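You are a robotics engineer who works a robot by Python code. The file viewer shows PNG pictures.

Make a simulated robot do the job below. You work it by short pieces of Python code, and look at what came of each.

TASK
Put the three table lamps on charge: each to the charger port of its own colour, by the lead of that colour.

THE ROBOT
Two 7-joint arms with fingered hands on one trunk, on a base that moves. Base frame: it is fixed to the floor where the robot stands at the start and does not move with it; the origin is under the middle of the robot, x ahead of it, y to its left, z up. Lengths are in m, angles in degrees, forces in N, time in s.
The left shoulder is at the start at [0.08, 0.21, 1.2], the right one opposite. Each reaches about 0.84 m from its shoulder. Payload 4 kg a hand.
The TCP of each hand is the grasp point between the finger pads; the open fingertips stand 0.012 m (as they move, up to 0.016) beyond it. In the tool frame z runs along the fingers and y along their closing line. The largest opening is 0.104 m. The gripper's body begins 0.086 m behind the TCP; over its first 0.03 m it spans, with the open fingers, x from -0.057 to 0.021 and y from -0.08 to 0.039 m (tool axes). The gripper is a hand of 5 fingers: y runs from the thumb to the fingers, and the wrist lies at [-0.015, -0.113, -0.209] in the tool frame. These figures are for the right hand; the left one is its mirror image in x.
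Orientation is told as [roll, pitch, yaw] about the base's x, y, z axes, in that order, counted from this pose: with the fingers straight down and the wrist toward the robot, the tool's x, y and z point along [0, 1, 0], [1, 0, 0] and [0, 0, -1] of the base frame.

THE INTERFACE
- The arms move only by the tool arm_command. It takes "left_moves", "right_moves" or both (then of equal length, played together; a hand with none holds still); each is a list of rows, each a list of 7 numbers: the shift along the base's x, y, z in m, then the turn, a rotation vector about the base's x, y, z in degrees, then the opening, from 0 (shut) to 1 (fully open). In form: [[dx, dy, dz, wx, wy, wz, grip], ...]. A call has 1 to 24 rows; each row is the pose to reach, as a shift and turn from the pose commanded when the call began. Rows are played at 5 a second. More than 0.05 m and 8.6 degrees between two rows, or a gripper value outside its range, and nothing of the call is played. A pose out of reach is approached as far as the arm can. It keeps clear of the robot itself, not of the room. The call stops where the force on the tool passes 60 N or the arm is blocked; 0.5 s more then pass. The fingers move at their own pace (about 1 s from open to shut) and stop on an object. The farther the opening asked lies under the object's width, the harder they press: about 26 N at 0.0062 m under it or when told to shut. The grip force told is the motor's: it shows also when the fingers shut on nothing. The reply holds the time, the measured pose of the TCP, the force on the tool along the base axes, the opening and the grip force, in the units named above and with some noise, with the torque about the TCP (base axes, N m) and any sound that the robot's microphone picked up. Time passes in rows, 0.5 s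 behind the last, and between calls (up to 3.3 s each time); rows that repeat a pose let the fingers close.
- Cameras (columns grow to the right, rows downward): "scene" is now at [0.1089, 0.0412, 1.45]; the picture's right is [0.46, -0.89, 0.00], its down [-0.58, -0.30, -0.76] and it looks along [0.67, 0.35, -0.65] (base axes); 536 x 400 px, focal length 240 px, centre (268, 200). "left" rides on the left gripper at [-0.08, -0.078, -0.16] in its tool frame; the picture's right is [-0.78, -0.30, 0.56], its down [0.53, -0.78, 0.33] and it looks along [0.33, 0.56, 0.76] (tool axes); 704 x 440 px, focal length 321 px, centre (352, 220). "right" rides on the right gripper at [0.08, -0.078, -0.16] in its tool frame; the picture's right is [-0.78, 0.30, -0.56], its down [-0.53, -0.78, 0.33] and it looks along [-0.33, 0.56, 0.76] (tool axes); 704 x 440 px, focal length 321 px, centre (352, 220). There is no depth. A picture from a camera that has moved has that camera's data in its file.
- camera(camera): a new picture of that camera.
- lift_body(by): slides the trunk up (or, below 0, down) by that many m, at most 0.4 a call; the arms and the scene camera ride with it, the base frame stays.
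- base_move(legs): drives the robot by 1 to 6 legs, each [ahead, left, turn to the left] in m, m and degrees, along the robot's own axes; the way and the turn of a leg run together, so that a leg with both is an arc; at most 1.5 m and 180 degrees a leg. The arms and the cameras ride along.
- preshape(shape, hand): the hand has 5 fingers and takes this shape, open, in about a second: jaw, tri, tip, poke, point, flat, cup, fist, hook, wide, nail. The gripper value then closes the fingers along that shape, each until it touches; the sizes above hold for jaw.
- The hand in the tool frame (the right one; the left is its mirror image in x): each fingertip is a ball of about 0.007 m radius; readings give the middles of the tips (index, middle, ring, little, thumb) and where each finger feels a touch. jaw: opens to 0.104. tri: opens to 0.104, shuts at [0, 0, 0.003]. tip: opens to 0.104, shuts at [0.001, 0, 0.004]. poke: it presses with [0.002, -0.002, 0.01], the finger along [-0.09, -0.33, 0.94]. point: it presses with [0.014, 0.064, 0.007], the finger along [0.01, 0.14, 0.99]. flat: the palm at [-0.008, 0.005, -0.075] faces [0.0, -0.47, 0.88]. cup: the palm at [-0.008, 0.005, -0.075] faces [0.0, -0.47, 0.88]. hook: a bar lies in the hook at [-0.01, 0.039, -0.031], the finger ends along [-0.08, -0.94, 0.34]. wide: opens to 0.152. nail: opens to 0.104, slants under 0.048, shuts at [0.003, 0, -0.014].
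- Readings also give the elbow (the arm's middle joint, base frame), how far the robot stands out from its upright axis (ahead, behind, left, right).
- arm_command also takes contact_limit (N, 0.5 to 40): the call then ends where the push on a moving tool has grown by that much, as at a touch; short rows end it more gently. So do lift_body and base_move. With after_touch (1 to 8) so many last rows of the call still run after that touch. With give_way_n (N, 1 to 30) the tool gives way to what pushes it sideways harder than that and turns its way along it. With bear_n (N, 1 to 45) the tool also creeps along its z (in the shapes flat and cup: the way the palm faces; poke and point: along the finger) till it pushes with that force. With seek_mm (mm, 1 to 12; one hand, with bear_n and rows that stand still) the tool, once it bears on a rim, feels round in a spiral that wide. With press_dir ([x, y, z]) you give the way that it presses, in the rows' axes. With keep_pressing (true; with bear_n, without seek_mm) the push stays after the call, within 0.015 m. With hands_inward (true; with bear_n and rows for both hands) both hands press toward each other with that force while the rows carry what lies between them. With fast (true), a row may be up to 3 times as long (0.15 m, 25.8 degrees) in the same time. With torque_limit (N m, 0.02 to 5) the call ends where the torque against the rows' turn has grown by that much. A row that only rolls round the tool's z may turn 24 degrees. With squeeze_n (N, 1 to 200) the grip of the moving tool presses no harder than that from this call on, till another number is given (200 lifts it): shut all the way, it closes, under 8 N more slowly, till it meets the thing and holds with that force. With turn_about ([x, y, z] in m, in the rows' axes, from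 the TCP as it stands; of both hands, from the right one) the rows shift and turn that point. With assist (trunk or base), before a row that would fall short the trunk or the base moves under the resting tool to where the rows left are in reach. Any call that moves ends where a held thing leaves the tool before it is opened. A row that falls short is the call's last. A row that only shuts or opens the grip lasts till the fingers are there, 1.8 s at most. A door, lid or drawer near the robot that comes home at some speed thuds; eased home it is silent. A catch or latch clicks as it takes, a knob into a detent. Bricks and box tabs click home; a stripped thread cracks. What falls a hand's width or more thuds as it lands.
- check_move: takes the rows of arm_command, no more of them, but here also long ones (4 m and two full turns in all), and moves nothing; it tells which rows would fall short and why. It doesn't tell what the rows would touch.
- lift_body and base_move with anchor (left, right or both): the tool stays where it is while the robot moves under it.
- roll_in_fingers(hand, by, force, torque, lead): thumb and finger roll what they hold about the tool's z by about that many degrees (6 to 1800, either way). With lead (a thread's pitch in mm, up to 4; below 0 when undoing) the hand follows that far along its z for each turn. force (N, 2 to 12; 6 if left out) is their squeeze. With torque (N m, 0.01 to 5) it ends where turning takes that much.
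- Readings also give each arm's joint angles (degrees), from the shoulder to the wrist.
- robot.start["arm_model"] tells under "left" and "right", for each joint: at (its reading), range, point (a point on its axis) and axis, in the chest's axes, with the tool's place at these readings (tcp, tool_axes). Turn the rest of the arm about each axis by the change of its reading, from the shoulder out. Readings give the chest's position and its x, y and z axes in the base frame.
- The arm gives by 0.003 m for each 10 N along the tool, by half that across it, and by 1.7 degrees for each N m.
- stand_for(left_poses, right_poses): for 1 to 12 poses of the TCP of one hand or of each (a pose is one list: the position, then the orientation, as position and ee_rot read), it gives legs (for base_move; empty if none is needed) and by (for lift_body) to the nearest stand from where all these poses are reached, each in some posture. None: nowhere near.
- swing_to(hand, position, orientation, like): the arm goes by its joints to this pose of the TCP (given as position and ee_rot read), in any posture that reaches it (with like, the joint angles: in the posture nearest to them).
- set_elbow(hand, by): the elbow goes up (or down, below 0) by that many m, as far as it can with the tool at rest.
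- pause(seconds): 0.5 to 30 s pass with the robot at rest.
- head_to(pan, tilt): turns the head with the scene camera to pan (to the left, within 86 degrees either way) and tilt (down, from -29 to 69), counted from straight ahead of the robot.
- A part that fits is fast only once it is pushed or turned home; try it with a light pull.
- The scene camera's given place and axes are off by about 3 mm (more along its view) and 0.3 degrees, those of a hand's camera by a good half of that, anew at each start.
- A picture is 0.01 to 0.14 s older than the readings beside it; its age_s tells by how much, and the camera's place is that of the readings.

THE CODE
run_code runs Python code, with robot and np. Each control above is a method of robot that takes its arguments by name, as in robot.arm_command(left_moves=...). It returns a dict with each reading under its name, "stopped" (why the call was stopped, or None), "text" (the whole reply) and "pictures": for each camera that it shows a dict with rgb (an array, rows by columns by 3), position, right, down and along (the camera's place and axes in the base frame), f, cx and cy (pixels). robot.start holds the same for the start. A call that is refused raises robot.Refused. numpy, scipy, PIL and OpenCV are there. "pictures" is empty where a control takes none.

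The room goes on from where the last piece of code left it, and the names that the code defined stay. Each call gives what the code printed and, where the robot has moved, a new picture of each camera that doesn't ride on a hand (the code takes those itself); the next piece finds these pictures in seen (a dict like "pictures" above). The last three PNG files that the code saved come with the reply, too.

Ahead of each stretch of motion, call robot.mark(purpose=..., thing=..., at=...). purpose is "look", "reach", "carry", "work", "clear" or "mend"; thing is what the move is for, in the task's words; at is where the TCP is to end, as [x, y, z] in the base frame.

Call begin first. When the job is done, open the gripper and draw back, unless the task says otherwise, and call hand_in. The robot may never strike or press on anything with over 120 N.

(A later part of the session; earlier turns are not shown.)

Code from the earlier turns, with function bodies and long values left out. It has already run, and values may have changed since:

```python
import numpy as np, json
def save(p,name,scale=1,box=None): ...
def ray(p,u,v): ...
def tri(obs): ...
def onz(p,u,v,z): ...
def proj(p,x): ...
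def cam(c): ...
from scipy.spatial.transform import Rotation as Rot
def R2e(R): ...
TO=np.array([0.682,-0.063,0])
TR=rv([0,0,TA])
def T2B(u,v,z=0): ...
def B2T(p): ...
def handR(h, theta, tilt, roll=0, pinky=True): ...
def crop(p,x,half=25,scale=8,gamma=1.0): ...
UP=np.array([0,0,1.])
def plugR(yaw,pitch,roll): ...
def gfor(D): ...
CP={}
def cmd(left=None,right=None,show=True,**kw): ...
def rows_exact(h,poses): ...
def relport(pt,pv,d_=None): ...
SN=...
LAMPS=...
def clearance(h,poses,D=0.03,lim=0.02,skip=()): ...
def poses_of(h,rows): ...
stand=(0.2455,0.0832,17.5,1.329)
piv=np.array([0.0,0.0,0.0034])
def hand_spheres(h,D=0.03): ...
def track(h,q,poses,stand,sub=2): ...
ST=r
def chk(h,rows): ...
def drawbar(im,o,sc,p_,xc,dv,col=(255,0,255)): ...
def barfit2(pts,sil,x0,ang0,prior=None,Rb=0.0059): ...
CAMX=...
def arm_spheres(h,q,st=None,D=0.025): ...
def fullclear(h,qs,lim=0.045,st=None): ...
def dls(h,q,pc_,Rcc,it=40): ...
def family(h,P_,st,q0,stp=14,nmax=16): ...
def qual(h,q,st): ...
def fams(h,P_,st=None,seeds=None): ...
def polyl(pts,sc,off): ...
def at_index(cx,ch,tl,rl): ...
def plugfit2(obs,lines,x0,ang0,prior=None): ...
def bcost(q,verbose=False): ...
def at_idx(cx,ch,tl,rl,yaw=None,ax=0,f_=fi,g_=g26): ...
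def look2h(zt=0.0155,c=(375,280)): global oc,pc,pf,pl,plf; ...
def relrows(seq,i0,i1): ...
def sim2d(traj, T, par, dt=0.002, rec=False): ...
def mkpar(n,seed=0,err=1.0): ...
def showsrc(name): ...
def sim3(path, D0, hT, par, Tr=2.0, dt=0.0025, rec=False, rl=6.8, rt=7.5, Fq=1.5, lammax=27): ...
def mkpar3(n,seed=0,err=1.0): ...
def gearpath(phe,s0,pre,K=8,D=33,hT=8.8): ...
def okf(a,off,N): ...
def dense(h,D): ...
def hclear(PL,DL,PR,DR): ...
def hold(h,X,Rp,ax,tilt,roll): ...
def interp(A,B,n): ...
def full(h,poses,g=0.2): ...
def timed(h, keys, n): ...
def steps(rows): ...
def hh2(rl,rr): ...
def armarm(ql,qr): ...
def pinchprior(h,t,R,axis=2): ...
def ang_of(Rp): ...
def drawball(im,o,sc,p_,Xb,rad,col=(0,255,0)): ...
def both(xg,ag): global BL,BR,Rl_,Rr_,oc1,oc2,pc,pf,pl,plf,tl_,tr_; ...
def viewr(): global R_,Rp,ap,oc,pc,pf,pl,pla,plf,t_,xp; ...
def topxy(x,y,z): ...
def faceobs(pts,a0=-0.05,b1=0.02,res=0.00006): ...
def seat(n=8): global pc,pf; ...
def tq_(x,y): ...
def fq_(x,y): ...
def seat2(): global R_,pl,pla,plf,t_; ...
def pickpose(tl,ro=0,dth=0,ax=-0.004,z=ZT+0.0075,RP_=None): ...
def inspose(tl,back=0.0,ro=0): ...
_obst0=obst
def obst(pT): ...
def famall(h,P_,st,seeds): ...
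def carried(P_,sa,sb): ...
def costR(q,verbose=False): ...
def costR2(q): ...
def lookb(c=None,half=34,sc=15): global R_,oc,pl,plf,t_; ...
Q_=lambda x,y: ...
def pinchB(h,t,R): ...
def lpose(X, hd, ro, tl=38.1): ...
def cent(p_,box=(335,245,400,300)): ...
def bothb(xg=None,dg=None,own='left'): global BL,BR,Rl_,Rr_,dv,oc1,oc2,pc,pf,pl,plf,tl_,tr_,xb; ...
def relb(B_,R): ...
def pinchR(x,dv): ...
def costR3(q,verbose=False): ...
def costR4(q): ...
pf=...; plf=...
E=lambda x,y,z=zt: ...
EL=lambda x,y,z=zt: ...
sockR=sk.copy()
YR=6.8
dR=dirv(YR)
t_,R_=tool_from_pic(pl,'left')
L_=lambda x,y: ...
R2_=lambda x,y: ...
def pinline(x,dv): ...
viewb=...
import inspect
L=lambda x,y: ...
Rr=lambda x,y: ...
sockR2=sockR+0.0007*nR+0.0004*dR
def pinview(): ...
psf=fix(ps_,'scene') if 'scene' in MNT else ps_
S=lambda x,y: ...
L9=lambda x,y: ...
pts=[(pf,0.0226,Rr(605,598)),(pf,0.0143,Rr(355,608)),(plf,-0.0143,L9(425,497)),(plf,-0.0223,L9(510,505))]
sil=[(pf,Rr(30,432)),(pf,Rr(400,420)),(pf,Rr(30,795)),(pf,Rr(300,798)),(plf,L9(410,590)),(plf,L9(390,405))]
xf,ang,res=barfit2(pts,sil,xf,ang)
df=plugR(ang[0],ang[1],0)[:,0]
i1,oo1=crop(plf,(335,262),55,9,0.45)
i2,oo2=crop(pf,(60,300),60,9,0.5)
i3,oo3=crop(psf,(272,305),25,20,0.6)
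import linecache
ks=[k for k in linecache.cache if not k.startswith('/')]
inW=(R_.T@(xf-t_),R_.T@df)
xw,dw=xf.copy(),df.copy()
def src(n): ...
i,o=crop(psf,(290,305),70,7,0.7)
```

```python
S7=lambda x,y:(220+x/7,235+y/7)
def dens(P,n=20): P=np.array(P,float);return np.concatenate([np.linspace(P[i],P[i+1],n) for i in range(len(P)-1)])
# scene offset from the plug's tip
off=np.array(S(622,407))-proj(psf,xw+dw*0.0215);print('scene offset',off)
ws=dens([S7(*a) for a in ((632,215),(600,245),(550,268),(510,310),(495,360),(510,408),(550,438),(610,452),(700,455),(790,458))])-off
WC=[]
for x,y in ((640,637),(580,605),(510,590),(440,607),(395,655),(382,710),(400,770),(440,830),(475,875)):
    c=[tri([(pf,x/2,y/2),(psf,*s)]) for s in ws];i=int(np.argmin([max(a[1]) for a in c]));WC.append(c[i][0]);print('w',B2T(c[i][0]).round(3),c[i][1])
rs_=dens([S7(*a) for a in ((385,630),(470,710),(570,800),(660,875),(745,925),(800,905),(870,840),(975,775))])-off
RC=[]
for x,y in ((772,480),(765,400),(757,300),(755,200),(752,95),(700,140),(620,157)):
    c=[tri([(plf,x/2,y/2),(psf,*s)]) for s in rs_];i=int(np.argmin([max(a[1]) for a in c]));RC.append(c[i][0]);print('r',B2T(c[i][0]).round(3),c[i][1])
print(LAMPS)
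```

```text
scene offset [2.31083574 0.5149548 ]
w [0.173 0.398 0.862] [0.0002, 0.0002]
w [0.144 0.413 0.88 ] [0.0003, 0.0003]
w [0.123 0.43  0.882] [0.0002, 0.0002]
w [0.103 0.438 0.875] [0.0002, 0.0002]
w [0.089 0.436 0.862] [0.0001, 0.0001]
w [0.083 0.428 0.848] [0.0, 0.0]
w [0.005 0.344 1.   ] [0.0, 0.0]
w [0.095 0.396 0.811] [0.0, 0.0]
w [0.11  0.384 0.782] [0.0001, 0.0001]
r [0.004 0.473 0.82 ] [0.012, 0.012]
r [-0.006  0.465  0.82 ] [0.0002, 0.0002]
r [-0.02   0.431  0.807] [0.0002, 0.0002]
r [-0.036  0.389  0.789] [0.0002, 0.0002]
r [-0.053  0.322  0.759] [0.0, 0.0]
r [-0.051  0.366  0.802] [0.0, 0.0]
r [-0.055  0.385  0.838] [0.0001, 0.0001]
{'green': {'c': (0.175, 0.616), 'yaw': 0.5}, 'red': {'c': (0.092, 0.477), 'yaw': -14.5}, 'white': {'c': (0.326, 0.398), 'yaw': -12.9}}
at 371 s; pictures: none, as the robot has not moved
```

```python
from scipy.ndimage import map_coordinates
img=np.mean([cam('right')['rgb'].astype(float) for _ in range(6)],0)
lin=(img/255)**2.2
def thick(x,y,tx,ty,ch=2):
    n=np.array([-ty,tx])/np.hypot(tx,ty);s=np.linspace(-9,9,181)
    pr=np.mean([map_coordinates(img[...,ch],[y+n[1]*s+k*ty/np.hypot(tx,ty)-0.5,x+n[0]*s+k*tx/np.hypot(tx,ty)-0.5],order=1) for k in(-1,0,1)],0)
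    g=np.gradient(pr);a,b=s[g.argmax()],s[g.argmin()]
    d1=ray(pf,x+n[0]*a,y+n[1]*a)[1];d2=ray(pf,x+n[0]*b,y+n[1]*b)[1];d3=ray(pf,x+tx*0.01+n[0]*a,y+ty*0.01+n[1]*a)[1]
    nn=np.cross(d1,d3);nn/=np.linalg.norm(nn);return abs(d2@nn),(x+n[0]*(a+b)/2,y+n[1]*(a+b)/2)
P=np.array(((640,637),(580,605),(510,590),(440,607),(395,655),(382,710),(400,770),(440,830),(468,868)))/2
for i in range(1,len(P)):
    t=P[min(i+1,len(P)-1)]-P[i-1];an,c=thick(*P[i],*t);o_,d=ray(pf,*c)
    print(i,round(an,4),[B2T(o_+d*D/an).round(3) for D in (0.0042,0.0046)])
for x,y,tx,ty in ((300/2,797/2,1,0),(510/2,747/2,1,0),(127/2,580/2,0,1)):
    an,c=thick(x,y,tx,ty,1);o_,d=ray(pf,*c);X=onz(pf,*c,0.826);print('green dia',np.linalg.norm(X-o_)*an)
```

```text
1 0.013 [array([0.192, 0.44 , 0.831]), array([0.212, 0.451, 0.811])]
2 0.0159 [array([0.137, 0.44 , 0.866]), array([0.152, 0.451, 0.849])]
3 0.0168 [array([0.109, 0.443, 0.867]), array([0.121, 0.455, 0.85 ])]
4 0.0153 [array([0.103, 0.452, 0.837]), array([0.115, 0.464, 0.817])]
5 0.0162 [array([0.089, 0.433, 0.837]), array([0.099, 0.444, 0.817])]
6 0.0161 [array([0.088, 0.416, 0.826]), array([0.099, 0.425, 0.806])]
7 0.0151 [array([0.098, 0.398, 0.805]), array([0.109, 0.405, 0.782])]
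8 0.016 [array([0.094, 0.38 , 0.815]), array([0.105, 0.385, 0.793])]
green dia 0.0026799502003619787
green dia 0.0033543188655916164
green dia 0.003364971757134872
at 371 s; pictures: none, as the robot has not moved
```

```python
WC=[T2B(0.173,0.398,0.862)]
for i in range(1,len(P)):
    t=P[min(i+1,len(P)-1)]-P[i-1];an,c=thick(*P[i],*t);o_,d=ray(pf,*c);WC.append(o_+d*0.00335/an)
WC+= [T2B(0.085,0.33,0.855),T2B(0.10,0.31,0.85)]
print(np.array([B2T(x) for x in WC]).round(3));WCd=dens(WC,6)
RCd=dens([xw-dw*0.0223,xw-dw*0.032-UP*0.006,T2B(-0.002,0.478,0.835),T2B(-0.008,0.462,0.818),T2B(-0.02,0.431,0.807),T2B(-0.036,0.389,0.789),T2B(-0.053,0.322,0.759)],6)
qL=np.array(ST['left_joint angles']);qR=np.array(ST['right_joint angles']);PL0=(t_.copy(),R_.copy())
XLa,rLa=arm_spheres('left',qL)[:2]
def cordclear(h,P_,D,C):
    hs=dense(h,D)[0];X=P_[0]+hs[:,:3]@P_[1].T;return (np.linalg.norm(X[:,None]-C[None],axis=2)-hs[:,3][:,None]-0.002).min()
def holdf(h,X,Rp,ax,tilt,roll,pinky=True):
    Rh=Rp@handR(h,0,tilt,roll,pinky);return (X+Rp[:,0]*ax-Rh@piv,Rh)
Rpw=plugR(ang[0],ang[1],0);out=[]
for pinky in (True,False):
  for ax in (-0.002,0.002,0.005,0.008):
    for tl in range(-40,41,10):
      for ro in range(-180,180,10):
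        P_=holdf('right',xw,Rpw,ax,tl,ro,pinky)
        c1=min(hclear(PL0,0.003,P_,0.034)[0],hclear(PL0,0.003,(P_[0]-P_[1][:,2]*0.02,P_[1]),0.034)[0])
        if c1<1: continue
        cl=clearance('right',[P_],0.034,1.0);k=min(cl,key=lambda k:cl[k][0])
        if cl[k][0]<0.003: continue
        out.append((pinky,ax,tl,ro,c1,k,cl[k][0],round(cordclear('right',P_,0.034,WCd),3),round(cordclear('right',P_,0.034,RCd),3),R2e(P_[1]).round().tolist(),round(np.degrees(Rot.from_matrix(P_[1]@CP['right'][1].T).magnitude()))))
print(len(out))
for o in out:
    if o[-1]<130: print(o)
```

```text
[[0.173 0.398 0.862]
 [0.15  0.416 0.875]
 [0.106 0.417 0.903]
 [0.083 0.419 0.903]
 [0.079 0.426 0.879]
 [0.067 0.411 0.88 ]
 [0.067 0.397 0.871]
 [0.074 0.383 0.854]
 [0.072 0.368 0.862]
 [0.085 0.33  0.855]
 [0.1   0.31  0.85 ]]
3
(True, 0.005, -40, 30, np.float64(2.2), 'red base', 0.016, np.float64(0.024), np.float64(0.022), [9.0, -26.0, 70.0], 19)
(True, 0.008, -40, 20, np.float64(1.4), 'red base', 0.012, np.float64(0.021), np.float64(0.025), [11.0, -18.0, 65.0], 20)
(True, 0.008, -40, 30, np.float64(4.3), 'red base', 0.015, np.float64(0.023), np.float64(0.025), [9.0, -26.0, 70.0], 19)
at 371 s; pictures: none, as the robot has not moved
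```

```python
for pinky in (True,False):
  print('pinky',pinky)
  for tl in (-60,-50,-40,-30,-20,-10,0,15):
    row=[]
    for ro in range(0,151,15):
        P_=holdf('right',xw,Rpw,0.008,tl,ro,pinky)
        c1=hclear(PL0,0.003,P_,0.030);cl=clearance('right',[P_],0.030,1.0);k=min(cl,key=lambda k:cl[k][0])
        row.append('%4.0f/%3.0f%s'%(c1[0],cl[k][0]*1e3,k[-4:-2]))
    print(tl,' '.join(row))
for tl,ro in((-40,30),(-40,45),(-30,45),(-20,60),(0,75)):
    P_=holdf('right',xw,Rpw,0.008,tl,ro);print(tl,ro,hclear(PL0,0.003,P_,0.030),clearance('right',[P_],0.03,0.03),R2e(P_[1]).round(),track('right',qR,interp(CP['right'],P_,6),stand)[-1])
```

```text
pinky True
-60    1/  8ba    4/ 11ba    8/ 15ba    8/ 15ba    2/ 10ba   -3/  5ba   -4/-15ab   -4/-33ab   -3/-62rg   -1/-64rg    0/-67rg
-50   -2/  8ba    2/ 11ba    6/ 15ba    4/ 16ba   -4/ 13ba   -8/  8ba   -7/-24ab   -6/-49ab   -4/-66ab   -2/-68ab    0/-70ab
-40   -6/  4ha   -1/ 11ba    4/ 15ba    0/ 16ba  -10/ 13ba  -11/  5ab  -10/-35ab   -7/-67ab   -5/-52ab   -2/-50ab    0/-48ab
-30  -10/  3ha   -4/ 11ba    1/ 15ba   -5/ 16ba  -14/ 13ba  -14/ 10ba  -13/-36ab   -9/-55ab   -7/-43ab   -3/-45ab    0/-40ab
-20  -14/ -0ha   -8/ 11ba   -5/ 15ba  -11/ 16ba  -18/ 13ba  -15/ 10ba  -16/ -5ab  -11/-37ab   -8/-42ab   -4/-39ab   -1/-36ab
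-10  -18/  4ha  -12/ 11ba  -12/ 15ba  -20/ 16ba  -15/ 13ba  -15/ 10ba  -18/ -3ab  -14/-20ab  -10/-39ab   -6/-37ab   -2/-37ab
0  -28/  7ba  -14/ 11ba  -21/ 15ba  -18/ 16ba  -21/ 13ba  -17/ 11ba  -14/ -3ab  -15/-22ab  -12/-36ab   -8/-37ab   -3/-35ab
15  -29/  7ba  -24/ 11ba  -26/ 15ba  -18/ 16ba  -21/ 13ba  -19/ 11ba  -18/  2ab  -17/-14ab  -15/-31ab  -11/-30ab   -4/-29ab
pinky False
-60    3/-32ha    6/-36ha    8/-29ha    8/ -5ha    2/  8ba   -3/  3ba   -4/ -3ba   -5/ -7ba   -4/-10ba   -2/-12ba   -0/-14ba
-50   -7/-39ha   -3/-41ha    0/-27ha    4/ -2ha   -4/ 11ba   -7/  6ba   -7/  0ba   -6/ -5ba   -4/ -8ba   -2/-11ba   -0/-21ab
-40  -17/-39ha  -14/-47ha  -10/-14ha   -3/  7ha  -10/ 13ba  -11/  8ba  -10/  3ba   -9/ -2ba   -6/ -7ba   -3/-21ab   -0/-27ab
-30  -16/-33ha  -19/-19ha  -18/ -4ha  -12/ 17ba  -16/ 14ba  -16/ 11ba  -13/  5ba  -11/ -0ba   -7/-13ab   -4/-27ab   -1/-35ab
-20  -25/-15ha  -16/-19ha  -16/  6ha  -17/ 16ba  -20/ 14ba  -19/ 11ba  -15/  8ba  -13/  1ab   -8/-12ab   -5/-25ab   -1/-27ab
-10  -24/-20ha  -20/-18ha  -17/ 15ha  -20/ 16ba  -23/ 14ba  -18/ 11ba  -18/  8ba  -16/  2ab  -10/-12ab   -6/-25ab   -2/-33ab
0  -31/ -8ha  -27/  1ha  -19/ 15ba  -22/ 16ba  -24/ 14ba  -23/ 11ba  -17/  8ba  -18/ -1ab  -13/-12ab   -8/-28ab   -3/-26ab
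15  -36/  7ba  -31/ 11ba  -56/ 15ba  -33/ 16ba  -22/ 13ba  -26/ 11ba  -21/  6ab  -18/ -5ab  -17/-16ab  -11/-26ab   -5/-26ab
-40 30 (np.float64(3.9), 'mPIP', 'ttip-tIP') {'red shade': (0.024, 'MCP', 0), 'red base': (0.015, 'itip', 0)} [  9. -26.  70.] (array([-26.,  12.,  -9.,  79.,  54., -48., -53.]), array([-0.334,  0.181,  0.983]), 0.0)
-40 45 (np.float64(0.0), 'lPIP', 'iDIP-iPIP') {'red base': (0.016, 'ttip', 0)} [  4. -39.  80.] (array([-24.,  11.,  -6.,  72.,  79., -50., -84.]), array([-0.34 ,  0.179,  0.982]), 0.0)
-30 45 (np.float64(-5.1), 'l-lPIP', 'iDIP-iPIP') {'red base': (0.016, 'ttip', 0)} [ -6. -39.  80.] (array([-26.,   5.,  -8.,  78.,  76., -38., -87.]), array([-0.367,  0.174,  0.98 ]), 0.0001)
-20 60 (np.float64(-18.4), 'lPIP-MCP', 'iPIP') {'red base': (0.013, 'ttip', 0)} [-26. -50.  94.] (array([ -28.,    3.,   -5.,   70.,  112.,  -40., -133.]), array([-0.381,  0.172,  0.98 ]), 0.0)
0 75 (np.float64(-17.0), 'rPIP-MCP', 'iPIP-i') {'red base': (0.011, 'ttip', 0), 'table': (0.018, 'thenar', 0)} [-63. -59. 115.] (array([ -38.,    5.,   -3.,   52.,  156.,  -56., -172.]), array([-0.372,  0.176,  0.98 ]), 0.0523)
at 371 s; pictures: none, as the robot has not moved
```

```python
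RpS=plugR(YR,0,0)
def inspL(tl,ro,back=0.0,ax=-0.005): return hold('left',sockR2-dR*(0.0143+back),RpS,ax,tl,ro)
for tl in (15,20,25,30,35,40):
  for ro in (0,-10,-20,-30):
    P_=inspL(tl,ro,-0.006);tr=track('left',qL,interp(CP['left'],P_,6),stand)[-1]
    cl=clearance('left',[inspL(tl,ro,0.0)],0.023,0.03)
    print(tl,ro,tr[0],tr[2],cl,fullclear('left',[tr[0]],0.05).get('wall'),fullclear('left',[tr[0]],0.05).get('handle'))
```

```text
15 0 [  -9.    5.   31.   96.   37.  -97. -107.] 0.0001 {'red shade': (0.015, 'palm', 0), 'red stem': (0.024, 'lPIP', 0), 'red base': (0.011, 'itip', 0), 'table': (0.029, 'iDIP', 0)} None None
15 -10 [  -6.    7.   35.   90.   46. -101. -112.] 0.0001 {'red shade': (0.024, 'palm', 0), 'red stem': (0.019, 'lPIP', 0), 'red base': (0.011, 'itip', 0), 'table': (0.028, 'tIP', 0)} None None
15 -20 [  -3.    9.   39.   83.   52. -106. -116.] 0.0002 {'red stem': (0.019, 'lPIP', 0), 'red base': (0.011, 'itip', 0), 'table': (0.023, 'tIP', 0)} None None
15 -30 [   0.   12.   43.   74.   56. -110. -120.] 0.0 {'red stem': (0.024, 'lPIP', 0), 'red base': (0.011, 'itip', 0), 'table': (0.018, 'tIP', 0)} None None
20 0 [ -10.    1.   30.   99.   41.  -92. -110.] 0.0 {'red shade': (0.02, 'palm', 0), 'red stem': (0.029, 'lPIP', 0), 'red base': (0.011, 'itip', 0), 'table': (0.028, 'iDIP', 0)} None None
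20 -10 [  -7.    3.   35.   93.   49.  -96. -115.] 0.0 {'red shade': (0.027, 'palm', 0), 'red stem': (0.025, 'lPIP', 0), 'red base': (0.011, 'itip', 0), 'table': (0.027, 'tIP', 0)} None None
20 -20 [  -4.    5.   40.   85.   56. -101. -119.] 0.0001 {'red stem': (0.025, 'lPIP', 0), 'red base': (0.011, 'itip', 0), 'table': (0.023, 'tIP', 0)} None None
20 -30 [  -1.    8.   43.   77.   61. -106. -123.] 0.0002 {'red base': (0.011, 'itip', 0), 'table': (0.018, 'tIP', 0)} None None
25 0 [ -10.   -3.   30.  101.   44.  -87. -113.] 0.0 {'red shade': (0.026, 'palm', 0), 'red base': (0.011, 'itip', 0), 'table': (0.028, 'iDIP', 0)} None None
25 -10 [  -8.   -1.   35.   95.   53.  -91. -118.] 0.0 {'red base': (0.011, 'itip', 0), 'table': (0.027, 'tIP', 0)} None None
25 -20 [  -5.    1.   39.   88.   61.  -96. -122.] 0.0 {'red base': (0.011, 'itip', 0), 'table': (0.022, 'tIP', 0)} None None
25 -30 [  -3.    4.   43.   79.   66. -102. -125.] 0.0002 {'red base': (0.011, 'itip', 0), 'table': (0.017, 'tIP', 0)} None None
30 0 [ -10.   -7.   29.  102.   48.  -81. -117.] 0.0 {'red base': (0.011, 'itip', 0), 'table': (0.027, 'iDIP', 0)} None None
30 -10 [  -8.   -6.   34.   96.   58.  -86. -122.] 0.0 {'red base': (0.011, 'itip', 0), 'table': (0.026, 'tIP', 0)} None None
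30 -20 [  -6.   -3.   39.   89.   65.  -91. -126.] 0.0 {'red base': (0.011, 'itip', 0), 'table': (0.021, 'tIP', 0)} None None
30 -30 [  -4.    0.   42.   81.   71.  -97. -129.] 0.0001 {'red base': (0.011, 'itip', 0), 'table': (0.016, 'tIP', 0)} None None
35 0 [  -9.  -11.   28.  103.   51.  -75. -121.] 0.0 {'red base': (0.011, 'itip', 0), 'table': (0.026, 'iDIP', 0)} None None
35 -10 [  -8.   -9.   33.   97.   62.  -80. -126.] 0.0 {'red base': (0.011, 'itip', 0), 'table': (0.025, 'tIP', 0)} None None
35 -20 [  -6.   -7.   37.   90.   70.  -86. -130.] 0.0 {'red base': (0.011, 'itip', 0), 'table': (0.02, 'tIP', 0)} None None
35 -30 [  -4.   -4.   41.   82.   76.  -92. -133.] 0.0 {'red base': (0.011, 'itip', 0), 'table': (0.016, 'tIP', 0)} None None
40 0 [  -9.  -15.   27.  104.   56.  -69. -127.] 0.0001 {'red base': (0.011, 'itip', 0), 'table': (0.025, 'iDIP', 0)} None None
40 -10 [  -7.  -13.   32.   98.   67.  -75. -132.] 0.0 {'red base': (0.011, 'itip', 0), 'table': (0.024, 'tIP', 0)} None None
40 -20 [  -6.  -10.   36.   90.   75.  -81. -135.] 0.0 {'red base': (0.011, 'itip', 0), 'table': (0.019, 'tIP', 0)} None None
40 -30 [  -4.   -7.   39.   82.   82.  -87. -138.] 0.0 {'red base': (0.011, 'itip', 0), 'table': (0.015, 'tIP', 0)} None None
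at 371 s; pictures: none, as the robot has not moved
```

```python
res_=[]
for ax in (0.007,0.008,0.009):
  for tl in (-35,-40,-45,-50):
    for ro in (22,26,30,34,38):
        P_=holdf('right',xw,Rpw,ax,tl,ro)
        cs=[hclear(PL0,0.003,(P_[0]-P_[1][:,2]*b,P_[1]),0.032) for b in (0,0.008,0.016,0.025)]
        res_.append((min(c[0] for c in cs),ax,tl,ro,[float(c[0]) for c in cs],cs[0][1:],hclear(PL0,0.003,P_,0.024)[0],hclear(PL0,0.03,P_,0.024)))
for o in sorted(res_,key=lambda o:-o[0]):
    if o[1]==0.008: print(o)
P_=holdf('right',xw,Rpw,0.008,-42,32)
im,oo=crop(pf,(90,300),90,6,0.55)
for nm,s in zip(SN,hand_spheres('left',0.003)):
    X=t_+R_@s[:3]
    if (X-pf['position'])@pf['along']>0.05 and nm not in('wrist','neck','flange','camera','bracket','palm','tbase','thenar'): drawball(im,oo,6,pf,X,s[3])
im.save('a.png')
```

```text
(np.float64(7.6), 0.008, -50, 34, [7.6, 8.1, 8.5, 8.1], ('mPIP', 'ttip-tIP'), np.float64(6.9), (np.float64(2.2), 'iDIP-iPIP', 'ttip'))
(np.float64(6.4), 0.008, -50, 30, [6.4, 7.1, 7.8, 8.7], ('mPIP', 'ttip-tIP'), np.float64(6.0), (np.float64(2.2), 'iDIP-iPIP', 'ttip'))
(np.float64(6.2), 0.008, -50, 38, [8.3, 7.6, 6.5, 6.2], ('iDIP-iPIP', 'ttip'), np.float64(7.0), (np.float64(2.2), 'iDIP-iPIP', 'ttip'))
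(np.float64(5.3), 0.008, -50, 26, [5.3, 6.0, 7.0, 7.8], ('mPIP', 'ttip-tIP'), np.float64(4.9), (np.float64(2.3), 'iDIP-iPIP', 'ttip'))
(np.float64(5.2), 0.008, -45, 30, [5.2, 5.8, 6.3, 6.5], ('mPIP', 'ttip-tIP'), np.float64(4.8), (np.float64(2.2), 'iDIP-iPIP', 'ttip'))
(np.float64(5.0), 0.008, -45, 34, [6.5, 6.8, 6.3, 5.0], ('mPIP', 'ttip-tIP'), np.float64(5.7), (np.float64(2.2), 'iDIP-iPIP', 'ttip'))
(np.float64(4.2), 0.008, -50, 22, [4.2, 5.0, 5.9, 6.9], ('mPIP', 'ttip-tIP'), np.float64(3.9), (np.float64(2.4), 'iDIP-iPIP', 'ttip'))
(np.float64(4.1), 0.008, -40, 30, [4.1, 4.3, 4.4, 4.3], ('mPIP', 'ttip-tIP'), np.float64(3.1), (np.float64(2.1), 'iDIP-iPIP', 'ttip'))
(np.float64(4.1), 0.008, -45, 26, [4.1, 4.7, 5.1, 5.7], ('mPIP', 'ttip-tIP'), np.float64(3.6), (np.float64(2.2), 'iDIP-iPIP', 'ttip'))
(np.float64(3.0), 0.008, -45, 22, [3.0, 3.6, 3.9, 4.7], ('mPIP', 'ttip-tIP'), np.float64(2.5), (np.float64(2.4), 'iDIP-iPIP', 'ttip'))
(np.float64(3.0), 0.008, -45, 38, [6.9, 5.4, 4.1, 3.0], ('l-lPIP', 'iDIP-iPIP'), np.float64(4.8), (np.float64(2.2), 'iDIP-iPIP', 'ttip'))
(np.float64(2.9), 0.008, -40, 26, [2.9, 3.2, 3.1, 3.5], ('mPIP', 'ttip-tIP'), np.float64(1.9), (np.float64(1.9), 'mPIP-rPIP', 'tIP'))
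(np.float64(2.1), 0.008, -40, 34, [5.3, 5.5, 4.2, 2.1], ('mPIP', 'ttip-tIP'), np.float64(4.4), (np.float64(2.1), 'iDIP-iPIP', 'ttip'))
(np.float64(1.9), 0.008, -35, 30, [2.9, 2.6, 2.5, 1.9], ('mPIP', 'ttip-tIP'), np.float64(1.4), (np.float64(1.4), 'mPIP-rPIP', 'tIP'))
(np.float64(1.9), 0.008, -40, 22, [1.9, 2.0, 2.0, 2.5], ('mPIP', 'ttip-tIP'), np.float64(0.8), (np.float64(0.8), 'mPIP-rPIP', 'tIP'))
(np.float64(1.2), 0.008, -35, 26, [1.6, 1.3, 1.2, 1.3], ('mPIP-rPIP', 'tIP'), np.float64(0.2), (np.float64(0.2), 'mPIP-rPIP', 'tIP'))
(np.float64(0.0), 0.008, -35, 22, [0.2, 0.2, 0.0, -0.0], ('mPIP-rPIP', 'tIP'), np.float64(-0.9), (np.float64(-0.9), 'mPIP-rPIP', 'tIP'))
(np.float64(-0.1), 0.008, -40, 38, [4.4, 3.4, 1.8, -0.1], ('l-lPIP', 'iDIP-iPIP'), np.float64(2.6), (np.float64(2.2), 'iDIP-iPIP', 'ttip'))
(np.float64(-0.6), 0.008, -35, 34, [4.1, 3.1, 2.1, -0.6], ('mPIP', 'ttip-tIP'), np.float64(2.4), (np.float64(2.1), 'iDIP-iPIP', 'ttip'))
(np.float64(-3.0), 0.008, -35, 38, [2.1, 0.9, -0.6, -3.0], ('l-lPIP', 'iDIP-iPIP'), np.float64(0.1), (np.float64(0.1), 'l-lPIP', 'iDIP-iPIP'))
at 371 s; pictures: a.png
```

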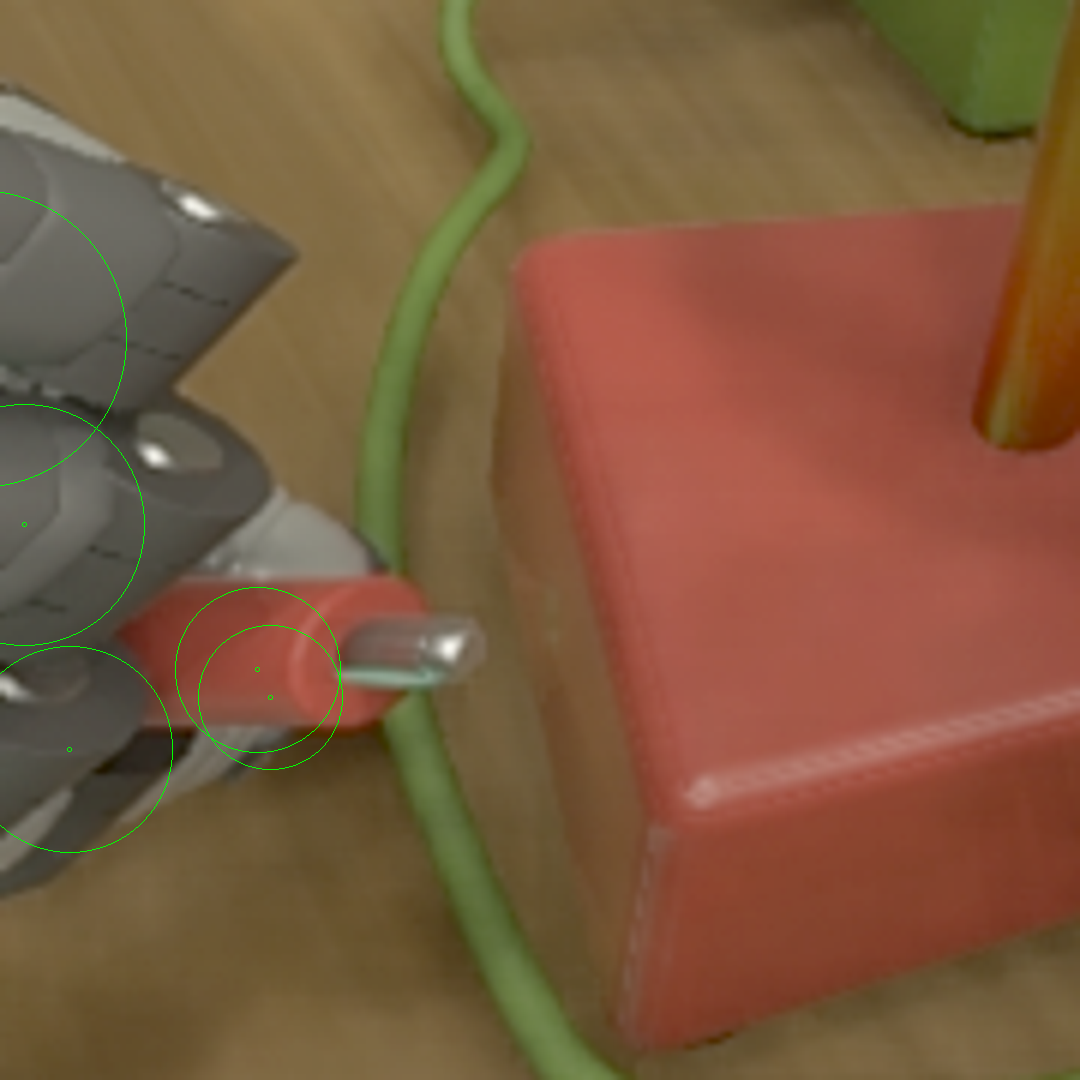

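```python
def ontool(px,py,x):
    o_,d=ray(pf,oo[0]+px/6,oo[1]+py/6);o_=R_.T@(o_-t_);d=R_.T@d;return (o_+d*(x-o_[0])/d[0]).round(4)
print('cam in left tool',R_.T@(pf['position']-t_))
for nm,px,py,xs in(('mid cap',35,680,(0.016,0.02)),('ring cap',178,448,(0.032,0.036)),('little cap',200,203,(0.046,0.05)),('ring corner',272,490,(0.03,0.034)),('little corner',298,255,(0.044,0.048)),('mid corner',145,720,(0.012,0.018))):
    print(nm,[ontool(px,py,x) for x in xs])
print(ST['left_fingertips'])
save(pf,'b.png',4,(0,190,130,380))
```

```text
cam in left tool [ 0.15299596  0.15648227 -0.14744454]
mid cap [array([ 0.016 ,  0.0206, -0.03  ]), array([ 0.02  ,  0.0245, -0.0335])]
ring cap [array([ 0.032 ,  0.0109, -0.0332]), array([ 0.036 ,  0.0157, -0.037 ])]
little cap [array([ 0.046 ,  0.0007, -0.0435]), array([ 0.05  ,  0.0066, -0.0474])]
ring corner [array([ 0.03  ,  0.0101, -0.0239]), array([ 0.034 ,  0.0149, -0.028 ])]
little corner [array([ 0.044 , -0.0006, -0.0338]), array([ 0.048 ,  0.0052, -0.038 ])]
mid corner [array([ 0.012 ,  0.0186, -0.0185]), array([ 0.018 ,  0.0244, -0.024 ])]
[[-0.0026, 0.0009, 0.0018], [0.0081, -0.0022, -0.0583], [0.0251, -0.004, -0.0653], [0.037, -0.0057, -0.0697], [0.0044, -0.0033, -0.0003]]
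at 371 s; pictures: b.png
```

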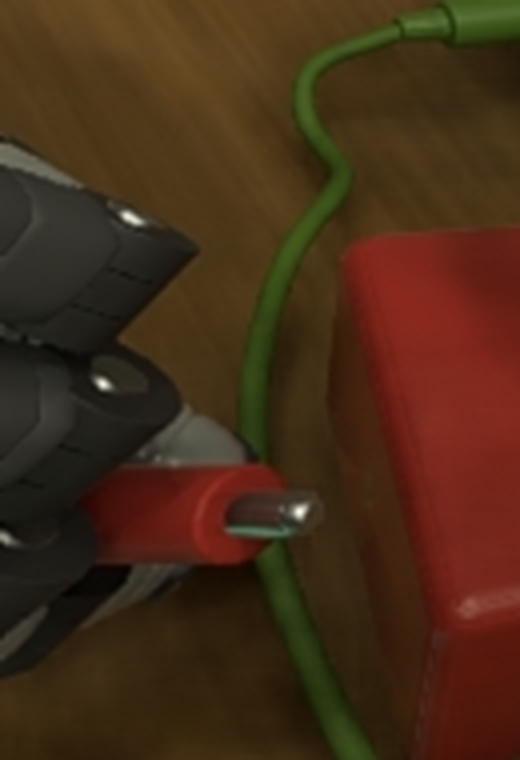

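```python
def chain(pts,rs,nm):
    o=[];n=[]
    for i in range(len(pts)-1):
        for f in np.linspace(0,1,5)[:-1]: o.append(np.r_[np.array(pts[i])*(1-f)+np.array(pts[i+1])*f,rs[i]*(1-f)+rs[i+1]*f]);n.append('%s%.2f'%(nm,i+f))
    o.append(np.r_[pts[-1],rs[-1]]);n.append(nm+'tip');return o,n
def dense2(h,D):
    a,n=dense(h,D);keep=[i for i,x in enumerate(n) if not any(k in x.split('-') for k in('m','mPIP','rPIP','lPIP','l'))];o=list(a[keep]);nm=[n[i] for i in keep]
    s=1 if h=='left' else -1;f=min(1,max(0,(D-0.003)/0.03))
    for k,pts in(('M',[(0.01,0.028,-0.08),(0.009,0.021+0.008*f,-0.031),(0.008,-0.004+0.006*f,-0.037+0.008*f),(0.008,-0.003,-0.058+0.01*f)]),('R',[(0.028,0.025,-0.08),(0.026,0.014+0.008*f,-0.035),(0.025,-0.009+0.006*f,-0.044+0.008*f),(0.025,-0.005,-0.065+0.01*f)]),('L',[(0.044,0.015,-0.082),(0.04,0.004+0.008*f,-0.046),(0.038,-0.012+0.005*f,-0.052+0.007*f),(0.037,-0.006,-0.07+0.008*f)])):
        oo_,nn=chain([(s*x,y,z) for x,y,z in pts],[0.011,0.0105,0.0085,0.007],k);o+=oo_;nm+=nn
    return np.array(o),nm
import functools
dense2=functools.lru_cache(None)(dense2)
def hclear2(PL,DL,PR,DR):
    (hl,nl),(hr,nr)=dense2('left',DL),dense2('right',DR)
    M=np.linalg.norm((PL[0]+hl[:,:3]@PL[1].T)[:,None]-(PR[0]+hr[:,:3]@PR[1].T)[None],axis=2)-hl[:,3][:,None]-hr[:,3][None]
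    i,j=np.unravel_index(M.argmin(),M.shape);return float(round(M.min()*1e3,1)),nl[i],nr[j]
im,oo=crop(pf,(90,300),90,6,0.55)
for s,nm in zip(*dense2('left',0.003)):
    if nm[0] in 'MRL' and nm[1] in '012': drawball(im,oo,6,pf,t_+R_@s[:3],s[3])
im.save('a.png')
for ax in (0.008,0.0105):
  print('ax',ax,'rolls',list(range(-30,106,15)))
  for tl in (-70,-60,-50,-40,-30):
    row=[]
    for ro in range(-30,106,15):
        P_=holdf('right',xw,Rpw,ax,tl,ro)
        c1=hclear2(PL0,0.003,P_,0.030);cl=clearance('right',[P_],0.030,1.0);k=min(cl,key=lambda k:cl[k][0])
        row.append('%4.0f %-5s/%3.0f%s'%(c1[0],c1[1][:5],cl[k][0]*1e3,k[-4:-2]))
    print(tl,' '.join(row))
```

```text
ax 0.008 rolls [-30, -15, 0, 15, 30, 45, 60, 75, 90, 105]
-70   -5 M1.00/  1ba   -5 M1.00/  3st   -4 M1.00/  8st   -2 M1.00/ 11ba   -0 M1.00/ 15ba   -1 R1.00/ 12ba   -5 R1.00/  7ba   -8 R1.00/ -5rg  -11 R1.00/-33rg  -13 R1.00/-61rg
-60   -5 M1.00/ -5st   -5 M1.00/ -0st   -4 M1.00/  8ba   -2 M1.00/ 11ba   -0 M1.00/ 15ba   -2 R1.00/ 15ba   -5 R1.00/ 10ba   -9 R1.00/  5ba  -11 R1.00/-15ab  -12 R1.00/-33ab
-50   -5 R1.00/-15st   -5 M1.00/ -3st   -4 M1.00/  8ba   -2 M1.00/ 11ba   -0 M1.00/ 15ba   -2 L1.00/ 16ba   -6 R1.00/ 13ba  -10 R1.00/  8ba  -11 R1.00/-24ab  -12 R1.00/-49ab
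-40   -6 R1.00/-17ha   -5 M1.00/ -4st   -4 M1.00/  4ha   -2 M1.00/ 11ba   -2 L1.00/ 15ba   -6 L1.00/ 16ba   -7 R1.00/ 13ba  -10 R1.00/  5ab  -12 R1.00/-35ab  -12 R1.00/-67ab
-30   -8 R0.75/-20ha   -5 M1.00/ -3ha   -4 M1.00/  3ha   -2 M1.00/ 11ba   -6 L1.00/ 15ba  -10 L1.00/ 16ba   -8 R1.00/ 13ba  -11 R1.00/ 10ba  -13 R1.00/-36ab  -12 R1.00/-55ab
ax 0.0105 rolls [-30, -15, 0, 15, 30, 45, 60, 75, 90, 105]
-70   -3 R1.00/  2st   -2 M1.00/  3st   -2 M1.00/  7st   -0 M1.00/ 11ba    2 M1.00/ 15ba    0 R1.00/ 12ba   -3 R1.00/  7ba   -7 R1.00/ -6rg  -10 R1.00/-34rg  -11 R1.00/-62rg
-60   -3 R1.00/ -3st   -2 M1.00/ -0st   -2 M1.00/  7ba   -0 M1.00/ 11ba    2 M1.00/ 15ba   -0 R1.00/ 14ba   -4 R1.00/ 10ba   -7 R1.00/  5ba  -10 R1.00/-14ab  -11 R1.00/-32ab
-50   -3 R1.00/-13st   -2 M1.00/ -3st   -2 M1.00/  7ba   -0 M1.00/ 11ba    2 M1.00/ 15ba   -1 R1.00/ 14ba   -5 R1.00/ 11ba   -8 R1.00/  8ba  -10 R1.00/-23ab  -11 R1.00/-48ab
-40   -5 R1.00/-16ha   -3 M1.00/ -3st   -2 M1.00/  3ha   -0 M1.00/ 11ba   -0 L1.00/ 14ba   -4 L1.00/ 14ba   -5 R1.00/ 11ba   -8 R1.00/  6ab   -9 R1.00/-34ab  -11 R1.00/-66ab
-30   -6 R0.75/-21ha   -3 R0.75/ -4ha   -2 M1.00/  2ha   -0 M1.00/ 11ba   -4 L1.00/ 14ba   -8 L1.00/ 14ba   -6 R1.00/ 11ba   -9 R1.00/  9ba  -10 R1.00/-37ab  -10 R1.00/-56ab
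at 371 s; pictures: a.png
```

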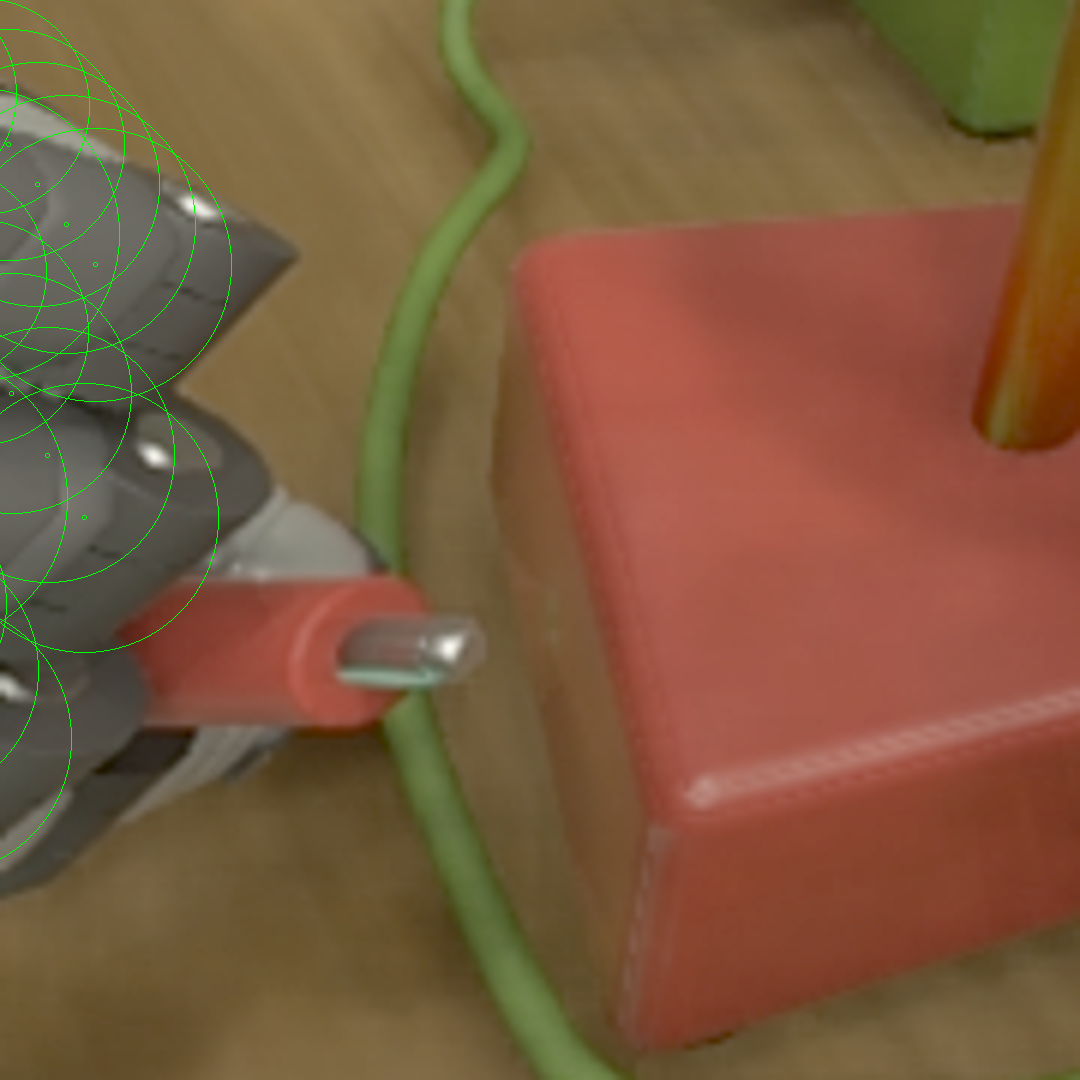

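```python
def rgrasp(ax=0.010,tl=-54,ro=33): return holdf('right',xw,plugR(ang[0],ang[1],0),ax,tl,ro)
PG=rgrasp();g30=gfor(0.030)
PGa=(PG[0]-PG[1][:,2]*0.020+dw*0.004,PG[1])
print(B2T(PG[0]),B2T(PGa[0]),R2e(PG[1]),R2e(CP['right'][1]))
N=8
rr=timed('right',[(N,PGa[0],PGa[1],g30)],N)
ps2=poses_of('right',rr)
print(steps(rr),[hclear2(PL0,0.003,P_,0.032) for P_ in ps2[-3:]+interp(PGa,PG,4)])
print(clearance('right',ps2+[PG],0.032,0.05),[round(cordclear('right',P_,0.032,WCd),3) for P_ in ps2+[PG]])
trR=track('right',qR,ps2+[PG],stand);print(trR[-1],fullclear('right',[t[0] for t in trR],0.06),armarm(qL,trR[-1][0]))
far=rr+rows_exact('right',[(P_[0],P_[1],g30) for P_ in interp(PGa,PG,2)])
print(chk('right',far))
c=PG[0]+PG[1]@CAMX['right'][0];print('cam',B2T(c))
```

```text
[0.026  0.4655 0.8772] [0.0293 0.451  0.8951] [ 22.61826136 -29.00443213  72.01575411] [ 16.2 -31.3  49.2]
(np.float64(0.024), np.float64(4.9)) [(30.9, 'L1.00', 'itip'), (16.2, 'R1.00', 'itip'), (10.3, 'R1.00', 'itip'), (6.7, 'R1.00', 'itip'), (4.1, 'R1.00', 'itip'), (2.9, 'R1.00', 'itip'), (2.2, 'M1.00', 'ttip')]
{'red shade': (0.012, 'iMCP', 5), 'red stem': (0.025, 'rPIP', 8), 'red base': (0.016, 'itip', 8), 'table': (0.045, 'tIP', 8)} [np.float64(0.037), np.float64(0.026), np.float64(0.015), np.float64(0.007), np.float64(0.015), np.float64(0.028), np.float64(0.025), np.float64(0.022), np.float64(0.006)]
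(array([-22.,  19.,  -6.,  67.,  71., -60., -62.]), array([-0.3  ,  0.184,  0.99 ]), 0.0) {'red shade': (0.006, 4, 5), 'charger': (0.057, 5, 0), 'red base': (0.012, 5, 8), 'red stem': (0.024, 12, 8), 'table': (0.045, 5, 8)} 0.012
every row is in reach
cam [-0.0739  0.3467  0.9954]
at 371 s; pictures: scene
```

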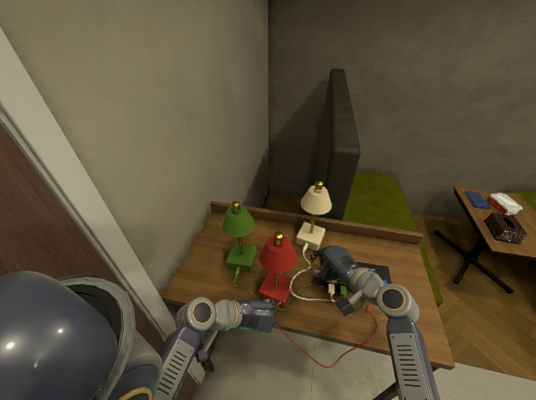

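```python
best=[]
mid=interp(CP['right'],PGa,10)
for u,v,z in [(u,v,z) for u in (0.02,0.035,0.05,0.065) for v in (0.385,0.40,0.415) for z in (0.92,0.93)]:
    rr=timed('right',[(5,T2B(u,v,z),mid[5][1],g30),(10,PGa[0],PGa[1],g30)],10);ps2=poses_of('right',rr)
    trR=track('right',qR,ps2,stand);fc=fullclear('right',[t[0] for t in trR],0.06)
    best.append((min(fc['red shade'][0],0.03)+min(0.02,min(cordclear('right',P_,0.032,WCd) for P_ in ps2)),u,v,z,fc['red shade'],round(min(cordclear('right',P_,0.032,WCd) for P_ in ps2),3),min(hclear2(PL0,0.003,P_,0.032) for P_ in ps2[:-1])))
for b in sorted(best,key=lambda b:-b[0])[:8]: print(b)
print(clearance('right',[PGa],0.03,0.05),clearance('right',[PG],0.03,0.05))
hs,nm=dense2('right',0.03);X=PG[0]+hs[:,:3]@PG[1].T;M=np.linalg.norm(X[:,None]-WCd[None],axis=2)-hs[:,3][:,None];i,j=np.unravel_index(M.argmin(),M.shape);print(nm[i],B2T(WCd[j]),M.min())
ob=obst((X-TO)@TR);print({k:(round((v_-hs[:,3]).min(),3),nm[(v_-hs[:,3]).argmin()]) for k,v_ in ob.items() if 'red' in k})
```

```text
(0.033, 0.02, 0.385, 0.92, (0.013, 4, 9), np.float64(0.022), (13.3, 'R1.00', 'itip'))
(0.033, 0.02, 0.385, 0.93, (0.013, 4, 9), np.float64(0.022), (13.9, 'R1.00', 'itip'))
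(0.033, 0.02, 0.4, 0.92, (0.013, 4, 9), np.float64(0.022), (12.6, 'R1.00', 'itip'))
(0.033, 0.02, 0.4, 0.93, (0.013, 4, 9), np.float64(0.022), (13.3, 'R1.00', 'itip'))
(0.033, 0.02, 0.415, 0.92, (0.013, 4, 9), np.float64(0.022), (12.1, 'R1.00', 'itip'))
(0.033, 0.02, 0.415, 0.93, (0.013, 4, 9), np.float64(0.022), (12.7, 'R1.00', 'itip'))
(0.033, 0.035, 0.385, 0.92, (0.013, 4, 9), np.float64(0.022), (13.9, 'R1.00', 'itip'))
(0.033, 0.035, 0.385, 0.93, (0.013, 4, 9), np.float64(0.022), (14.4, 'R1.00', 'itip'))
{'red shade': (0.016, 'iMCP', 0), 'red stem': (0.034, 'mPIP', 0), 'red base': (0.021, 'ttip', 0)} {'red shade': (0.027, 'iMCP', 0), 'red stem': (0.025, 'rPIP', 0), 'red base': (0.015, 'itip', 0), 'table': (0.046, 'tIP', 0)}
L0.75 [0.0833 0.4193 0.9033] 0.007271819113982593
{'red shade': (np.float64(0.027), 'iMCP'), 'red stem': (np.float64(0.026), 'R1.00'), 'red base': (np.float64(0.015), 'itip')}
at 371 s; pictures: none, as the robot has not moved
```

```python
PG=rgrasp(0.010,-54,35)
mperp=np.cross(PG[1][:,1],dw);mperp*=np.sign(mperp@PG[1][:,2])
PGa=(PG[0]+dw*0.019+mperp*0.001-PG[1][:,1]*0.0,PG[1])
mid=interp(CP['right'],PGa,10)
rr=timed('right',[(5,T2B(0.04,0.39,0.92),mid[5][1],g30),(10,PGa[0],PGa[1],g30)],10);ps2=poses_of('right',rr)
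trR=track('right',qR,ps2,stand);fc=fullclear('right',[t[0] for t in trR],0.06)
print(B2T(PGa[0]),fc,[float(round(cordclear('right',P_,0.032,WCd),3)) for P_ in ps2+[PG]],[hclear2(PL0,0.003,P_,0.030) for P_ in ps2[-3:]+interp(PGa,PG,3)],steps(rr),clearance('right',[PGa,PG],0.03,0.04))
hs,nm=dense2('right',0.03);pl_=np.array([xw+dw*s for s in np.linspace(-0.014,0.022,13)])
print('to plug axis',[float(round((np.linalg.norm((P_[0]+hs[:,:3]@P_[1].T)[:,None]-pl_[None],axis=2)-hs[:,3][:,None]).min(),4)) for P_ in ps2])
```

```text
[0.0371 0.4522 0.885 ] {'red shade': (0.024, 4, 8), 'charger': (0.052, 5, 0), 'red base': (0.007, 5, 9), 'red stem': (0.029, 11, 9), 'table': (0.043, 5, 9)} [0.038, 0.035, 0.029, 0.029, 0.034, 0.033, 0.032, 0.03, 0.017, 0.012, 0.007] [(26.3, 'R1.00', 'itip'), (16.3, 'R1.00', 'itip'), (14.0, 'R1.00', 'itip'), (9.3, 'R1.00', 'itip'), (5.3, 'R1.00', 'itip'), (1.5, 'R1.00', 'itip-iDIP')] (np.float64(0.026), np.float64(4.3)) {'red shade': (0.022, 'iMCP', 0), 'red stem': (0.026, 'rPIP', 1), 'red base': (0.008, 'ttip', 0)}
to plug axis [0.1181, 0.1036, 0.0886, 0.0771, 0.0677, 0.0563, 0.0382, 0.0198, 0.0098, 0.0087]
at 371 s; pictures: none, as the robot has not moved
```

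```python
PGa=(PG[0]+dw*0.018-mperp*0.003,PG[1])
rr=timed('right',[(5,T2B(0.04,0.39,0.92),mid[5][1],g30),(10,PGa[0],PGa[1],g30)],10);ps2=poses_of('right',rr)
trR=track('right',qR,ps2,stand);print(fullclear('right',[t[0] for t in trR],0.04),hclear2(PL0,0.003,PGa,0.03))
c_=chk('right',rr);print(c_)
if c_.startswith('every'):
    robot.mark(purpose='mend',thing='red lead, round plug (slipped in the left hand; the right takes it)',at=list(map(float,PG[0])))
    r=cmd(right=rr)
    inB=inW
    bothb()
    save(pf,'c.png',2)
```

```text
{'red shade': (0.019, 4, 9), 'red base': (0.01, 5, 9), 'red stem': (0.028, 11, 9)} (11.0, 'R1.00', 'itip')
every row is in reach
t 373.8 stopped: None {}
  right [0.5795, 0.3777, 0.8853] [22.3, -30.6, 73.1] F [-0.1, 0.2, 0.5] T [-0.01, 0.01, 0.02] w 0.0158 gf 0.1
     q [-20.3, 19.1, -5.0, 67.3, 72.0, -63.7, -64.4] elbowT [-0.296  0.182  0.992] tips [0.0003, 0.0149, 0.0043] [-0.0007, -0.0153, 0.003]
   >> left_touch: [[0.0006, 0.0036, -0.0152], -, -, -, -]
   >> right joints allow a turn about the tool's z of: [230.0, -110.0]
(266, 236) (280, 230)
L along/closing/beyond [[-16.8, -2.3, 25.3], [-17.8, -12.2, 23.6]]
R along/closing/beyond [[28.8, 13.6, -2.7], [30.4, -16.6, -2.7]]
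at 374 s; pictures: scene, a.png, b.png, c.png
```

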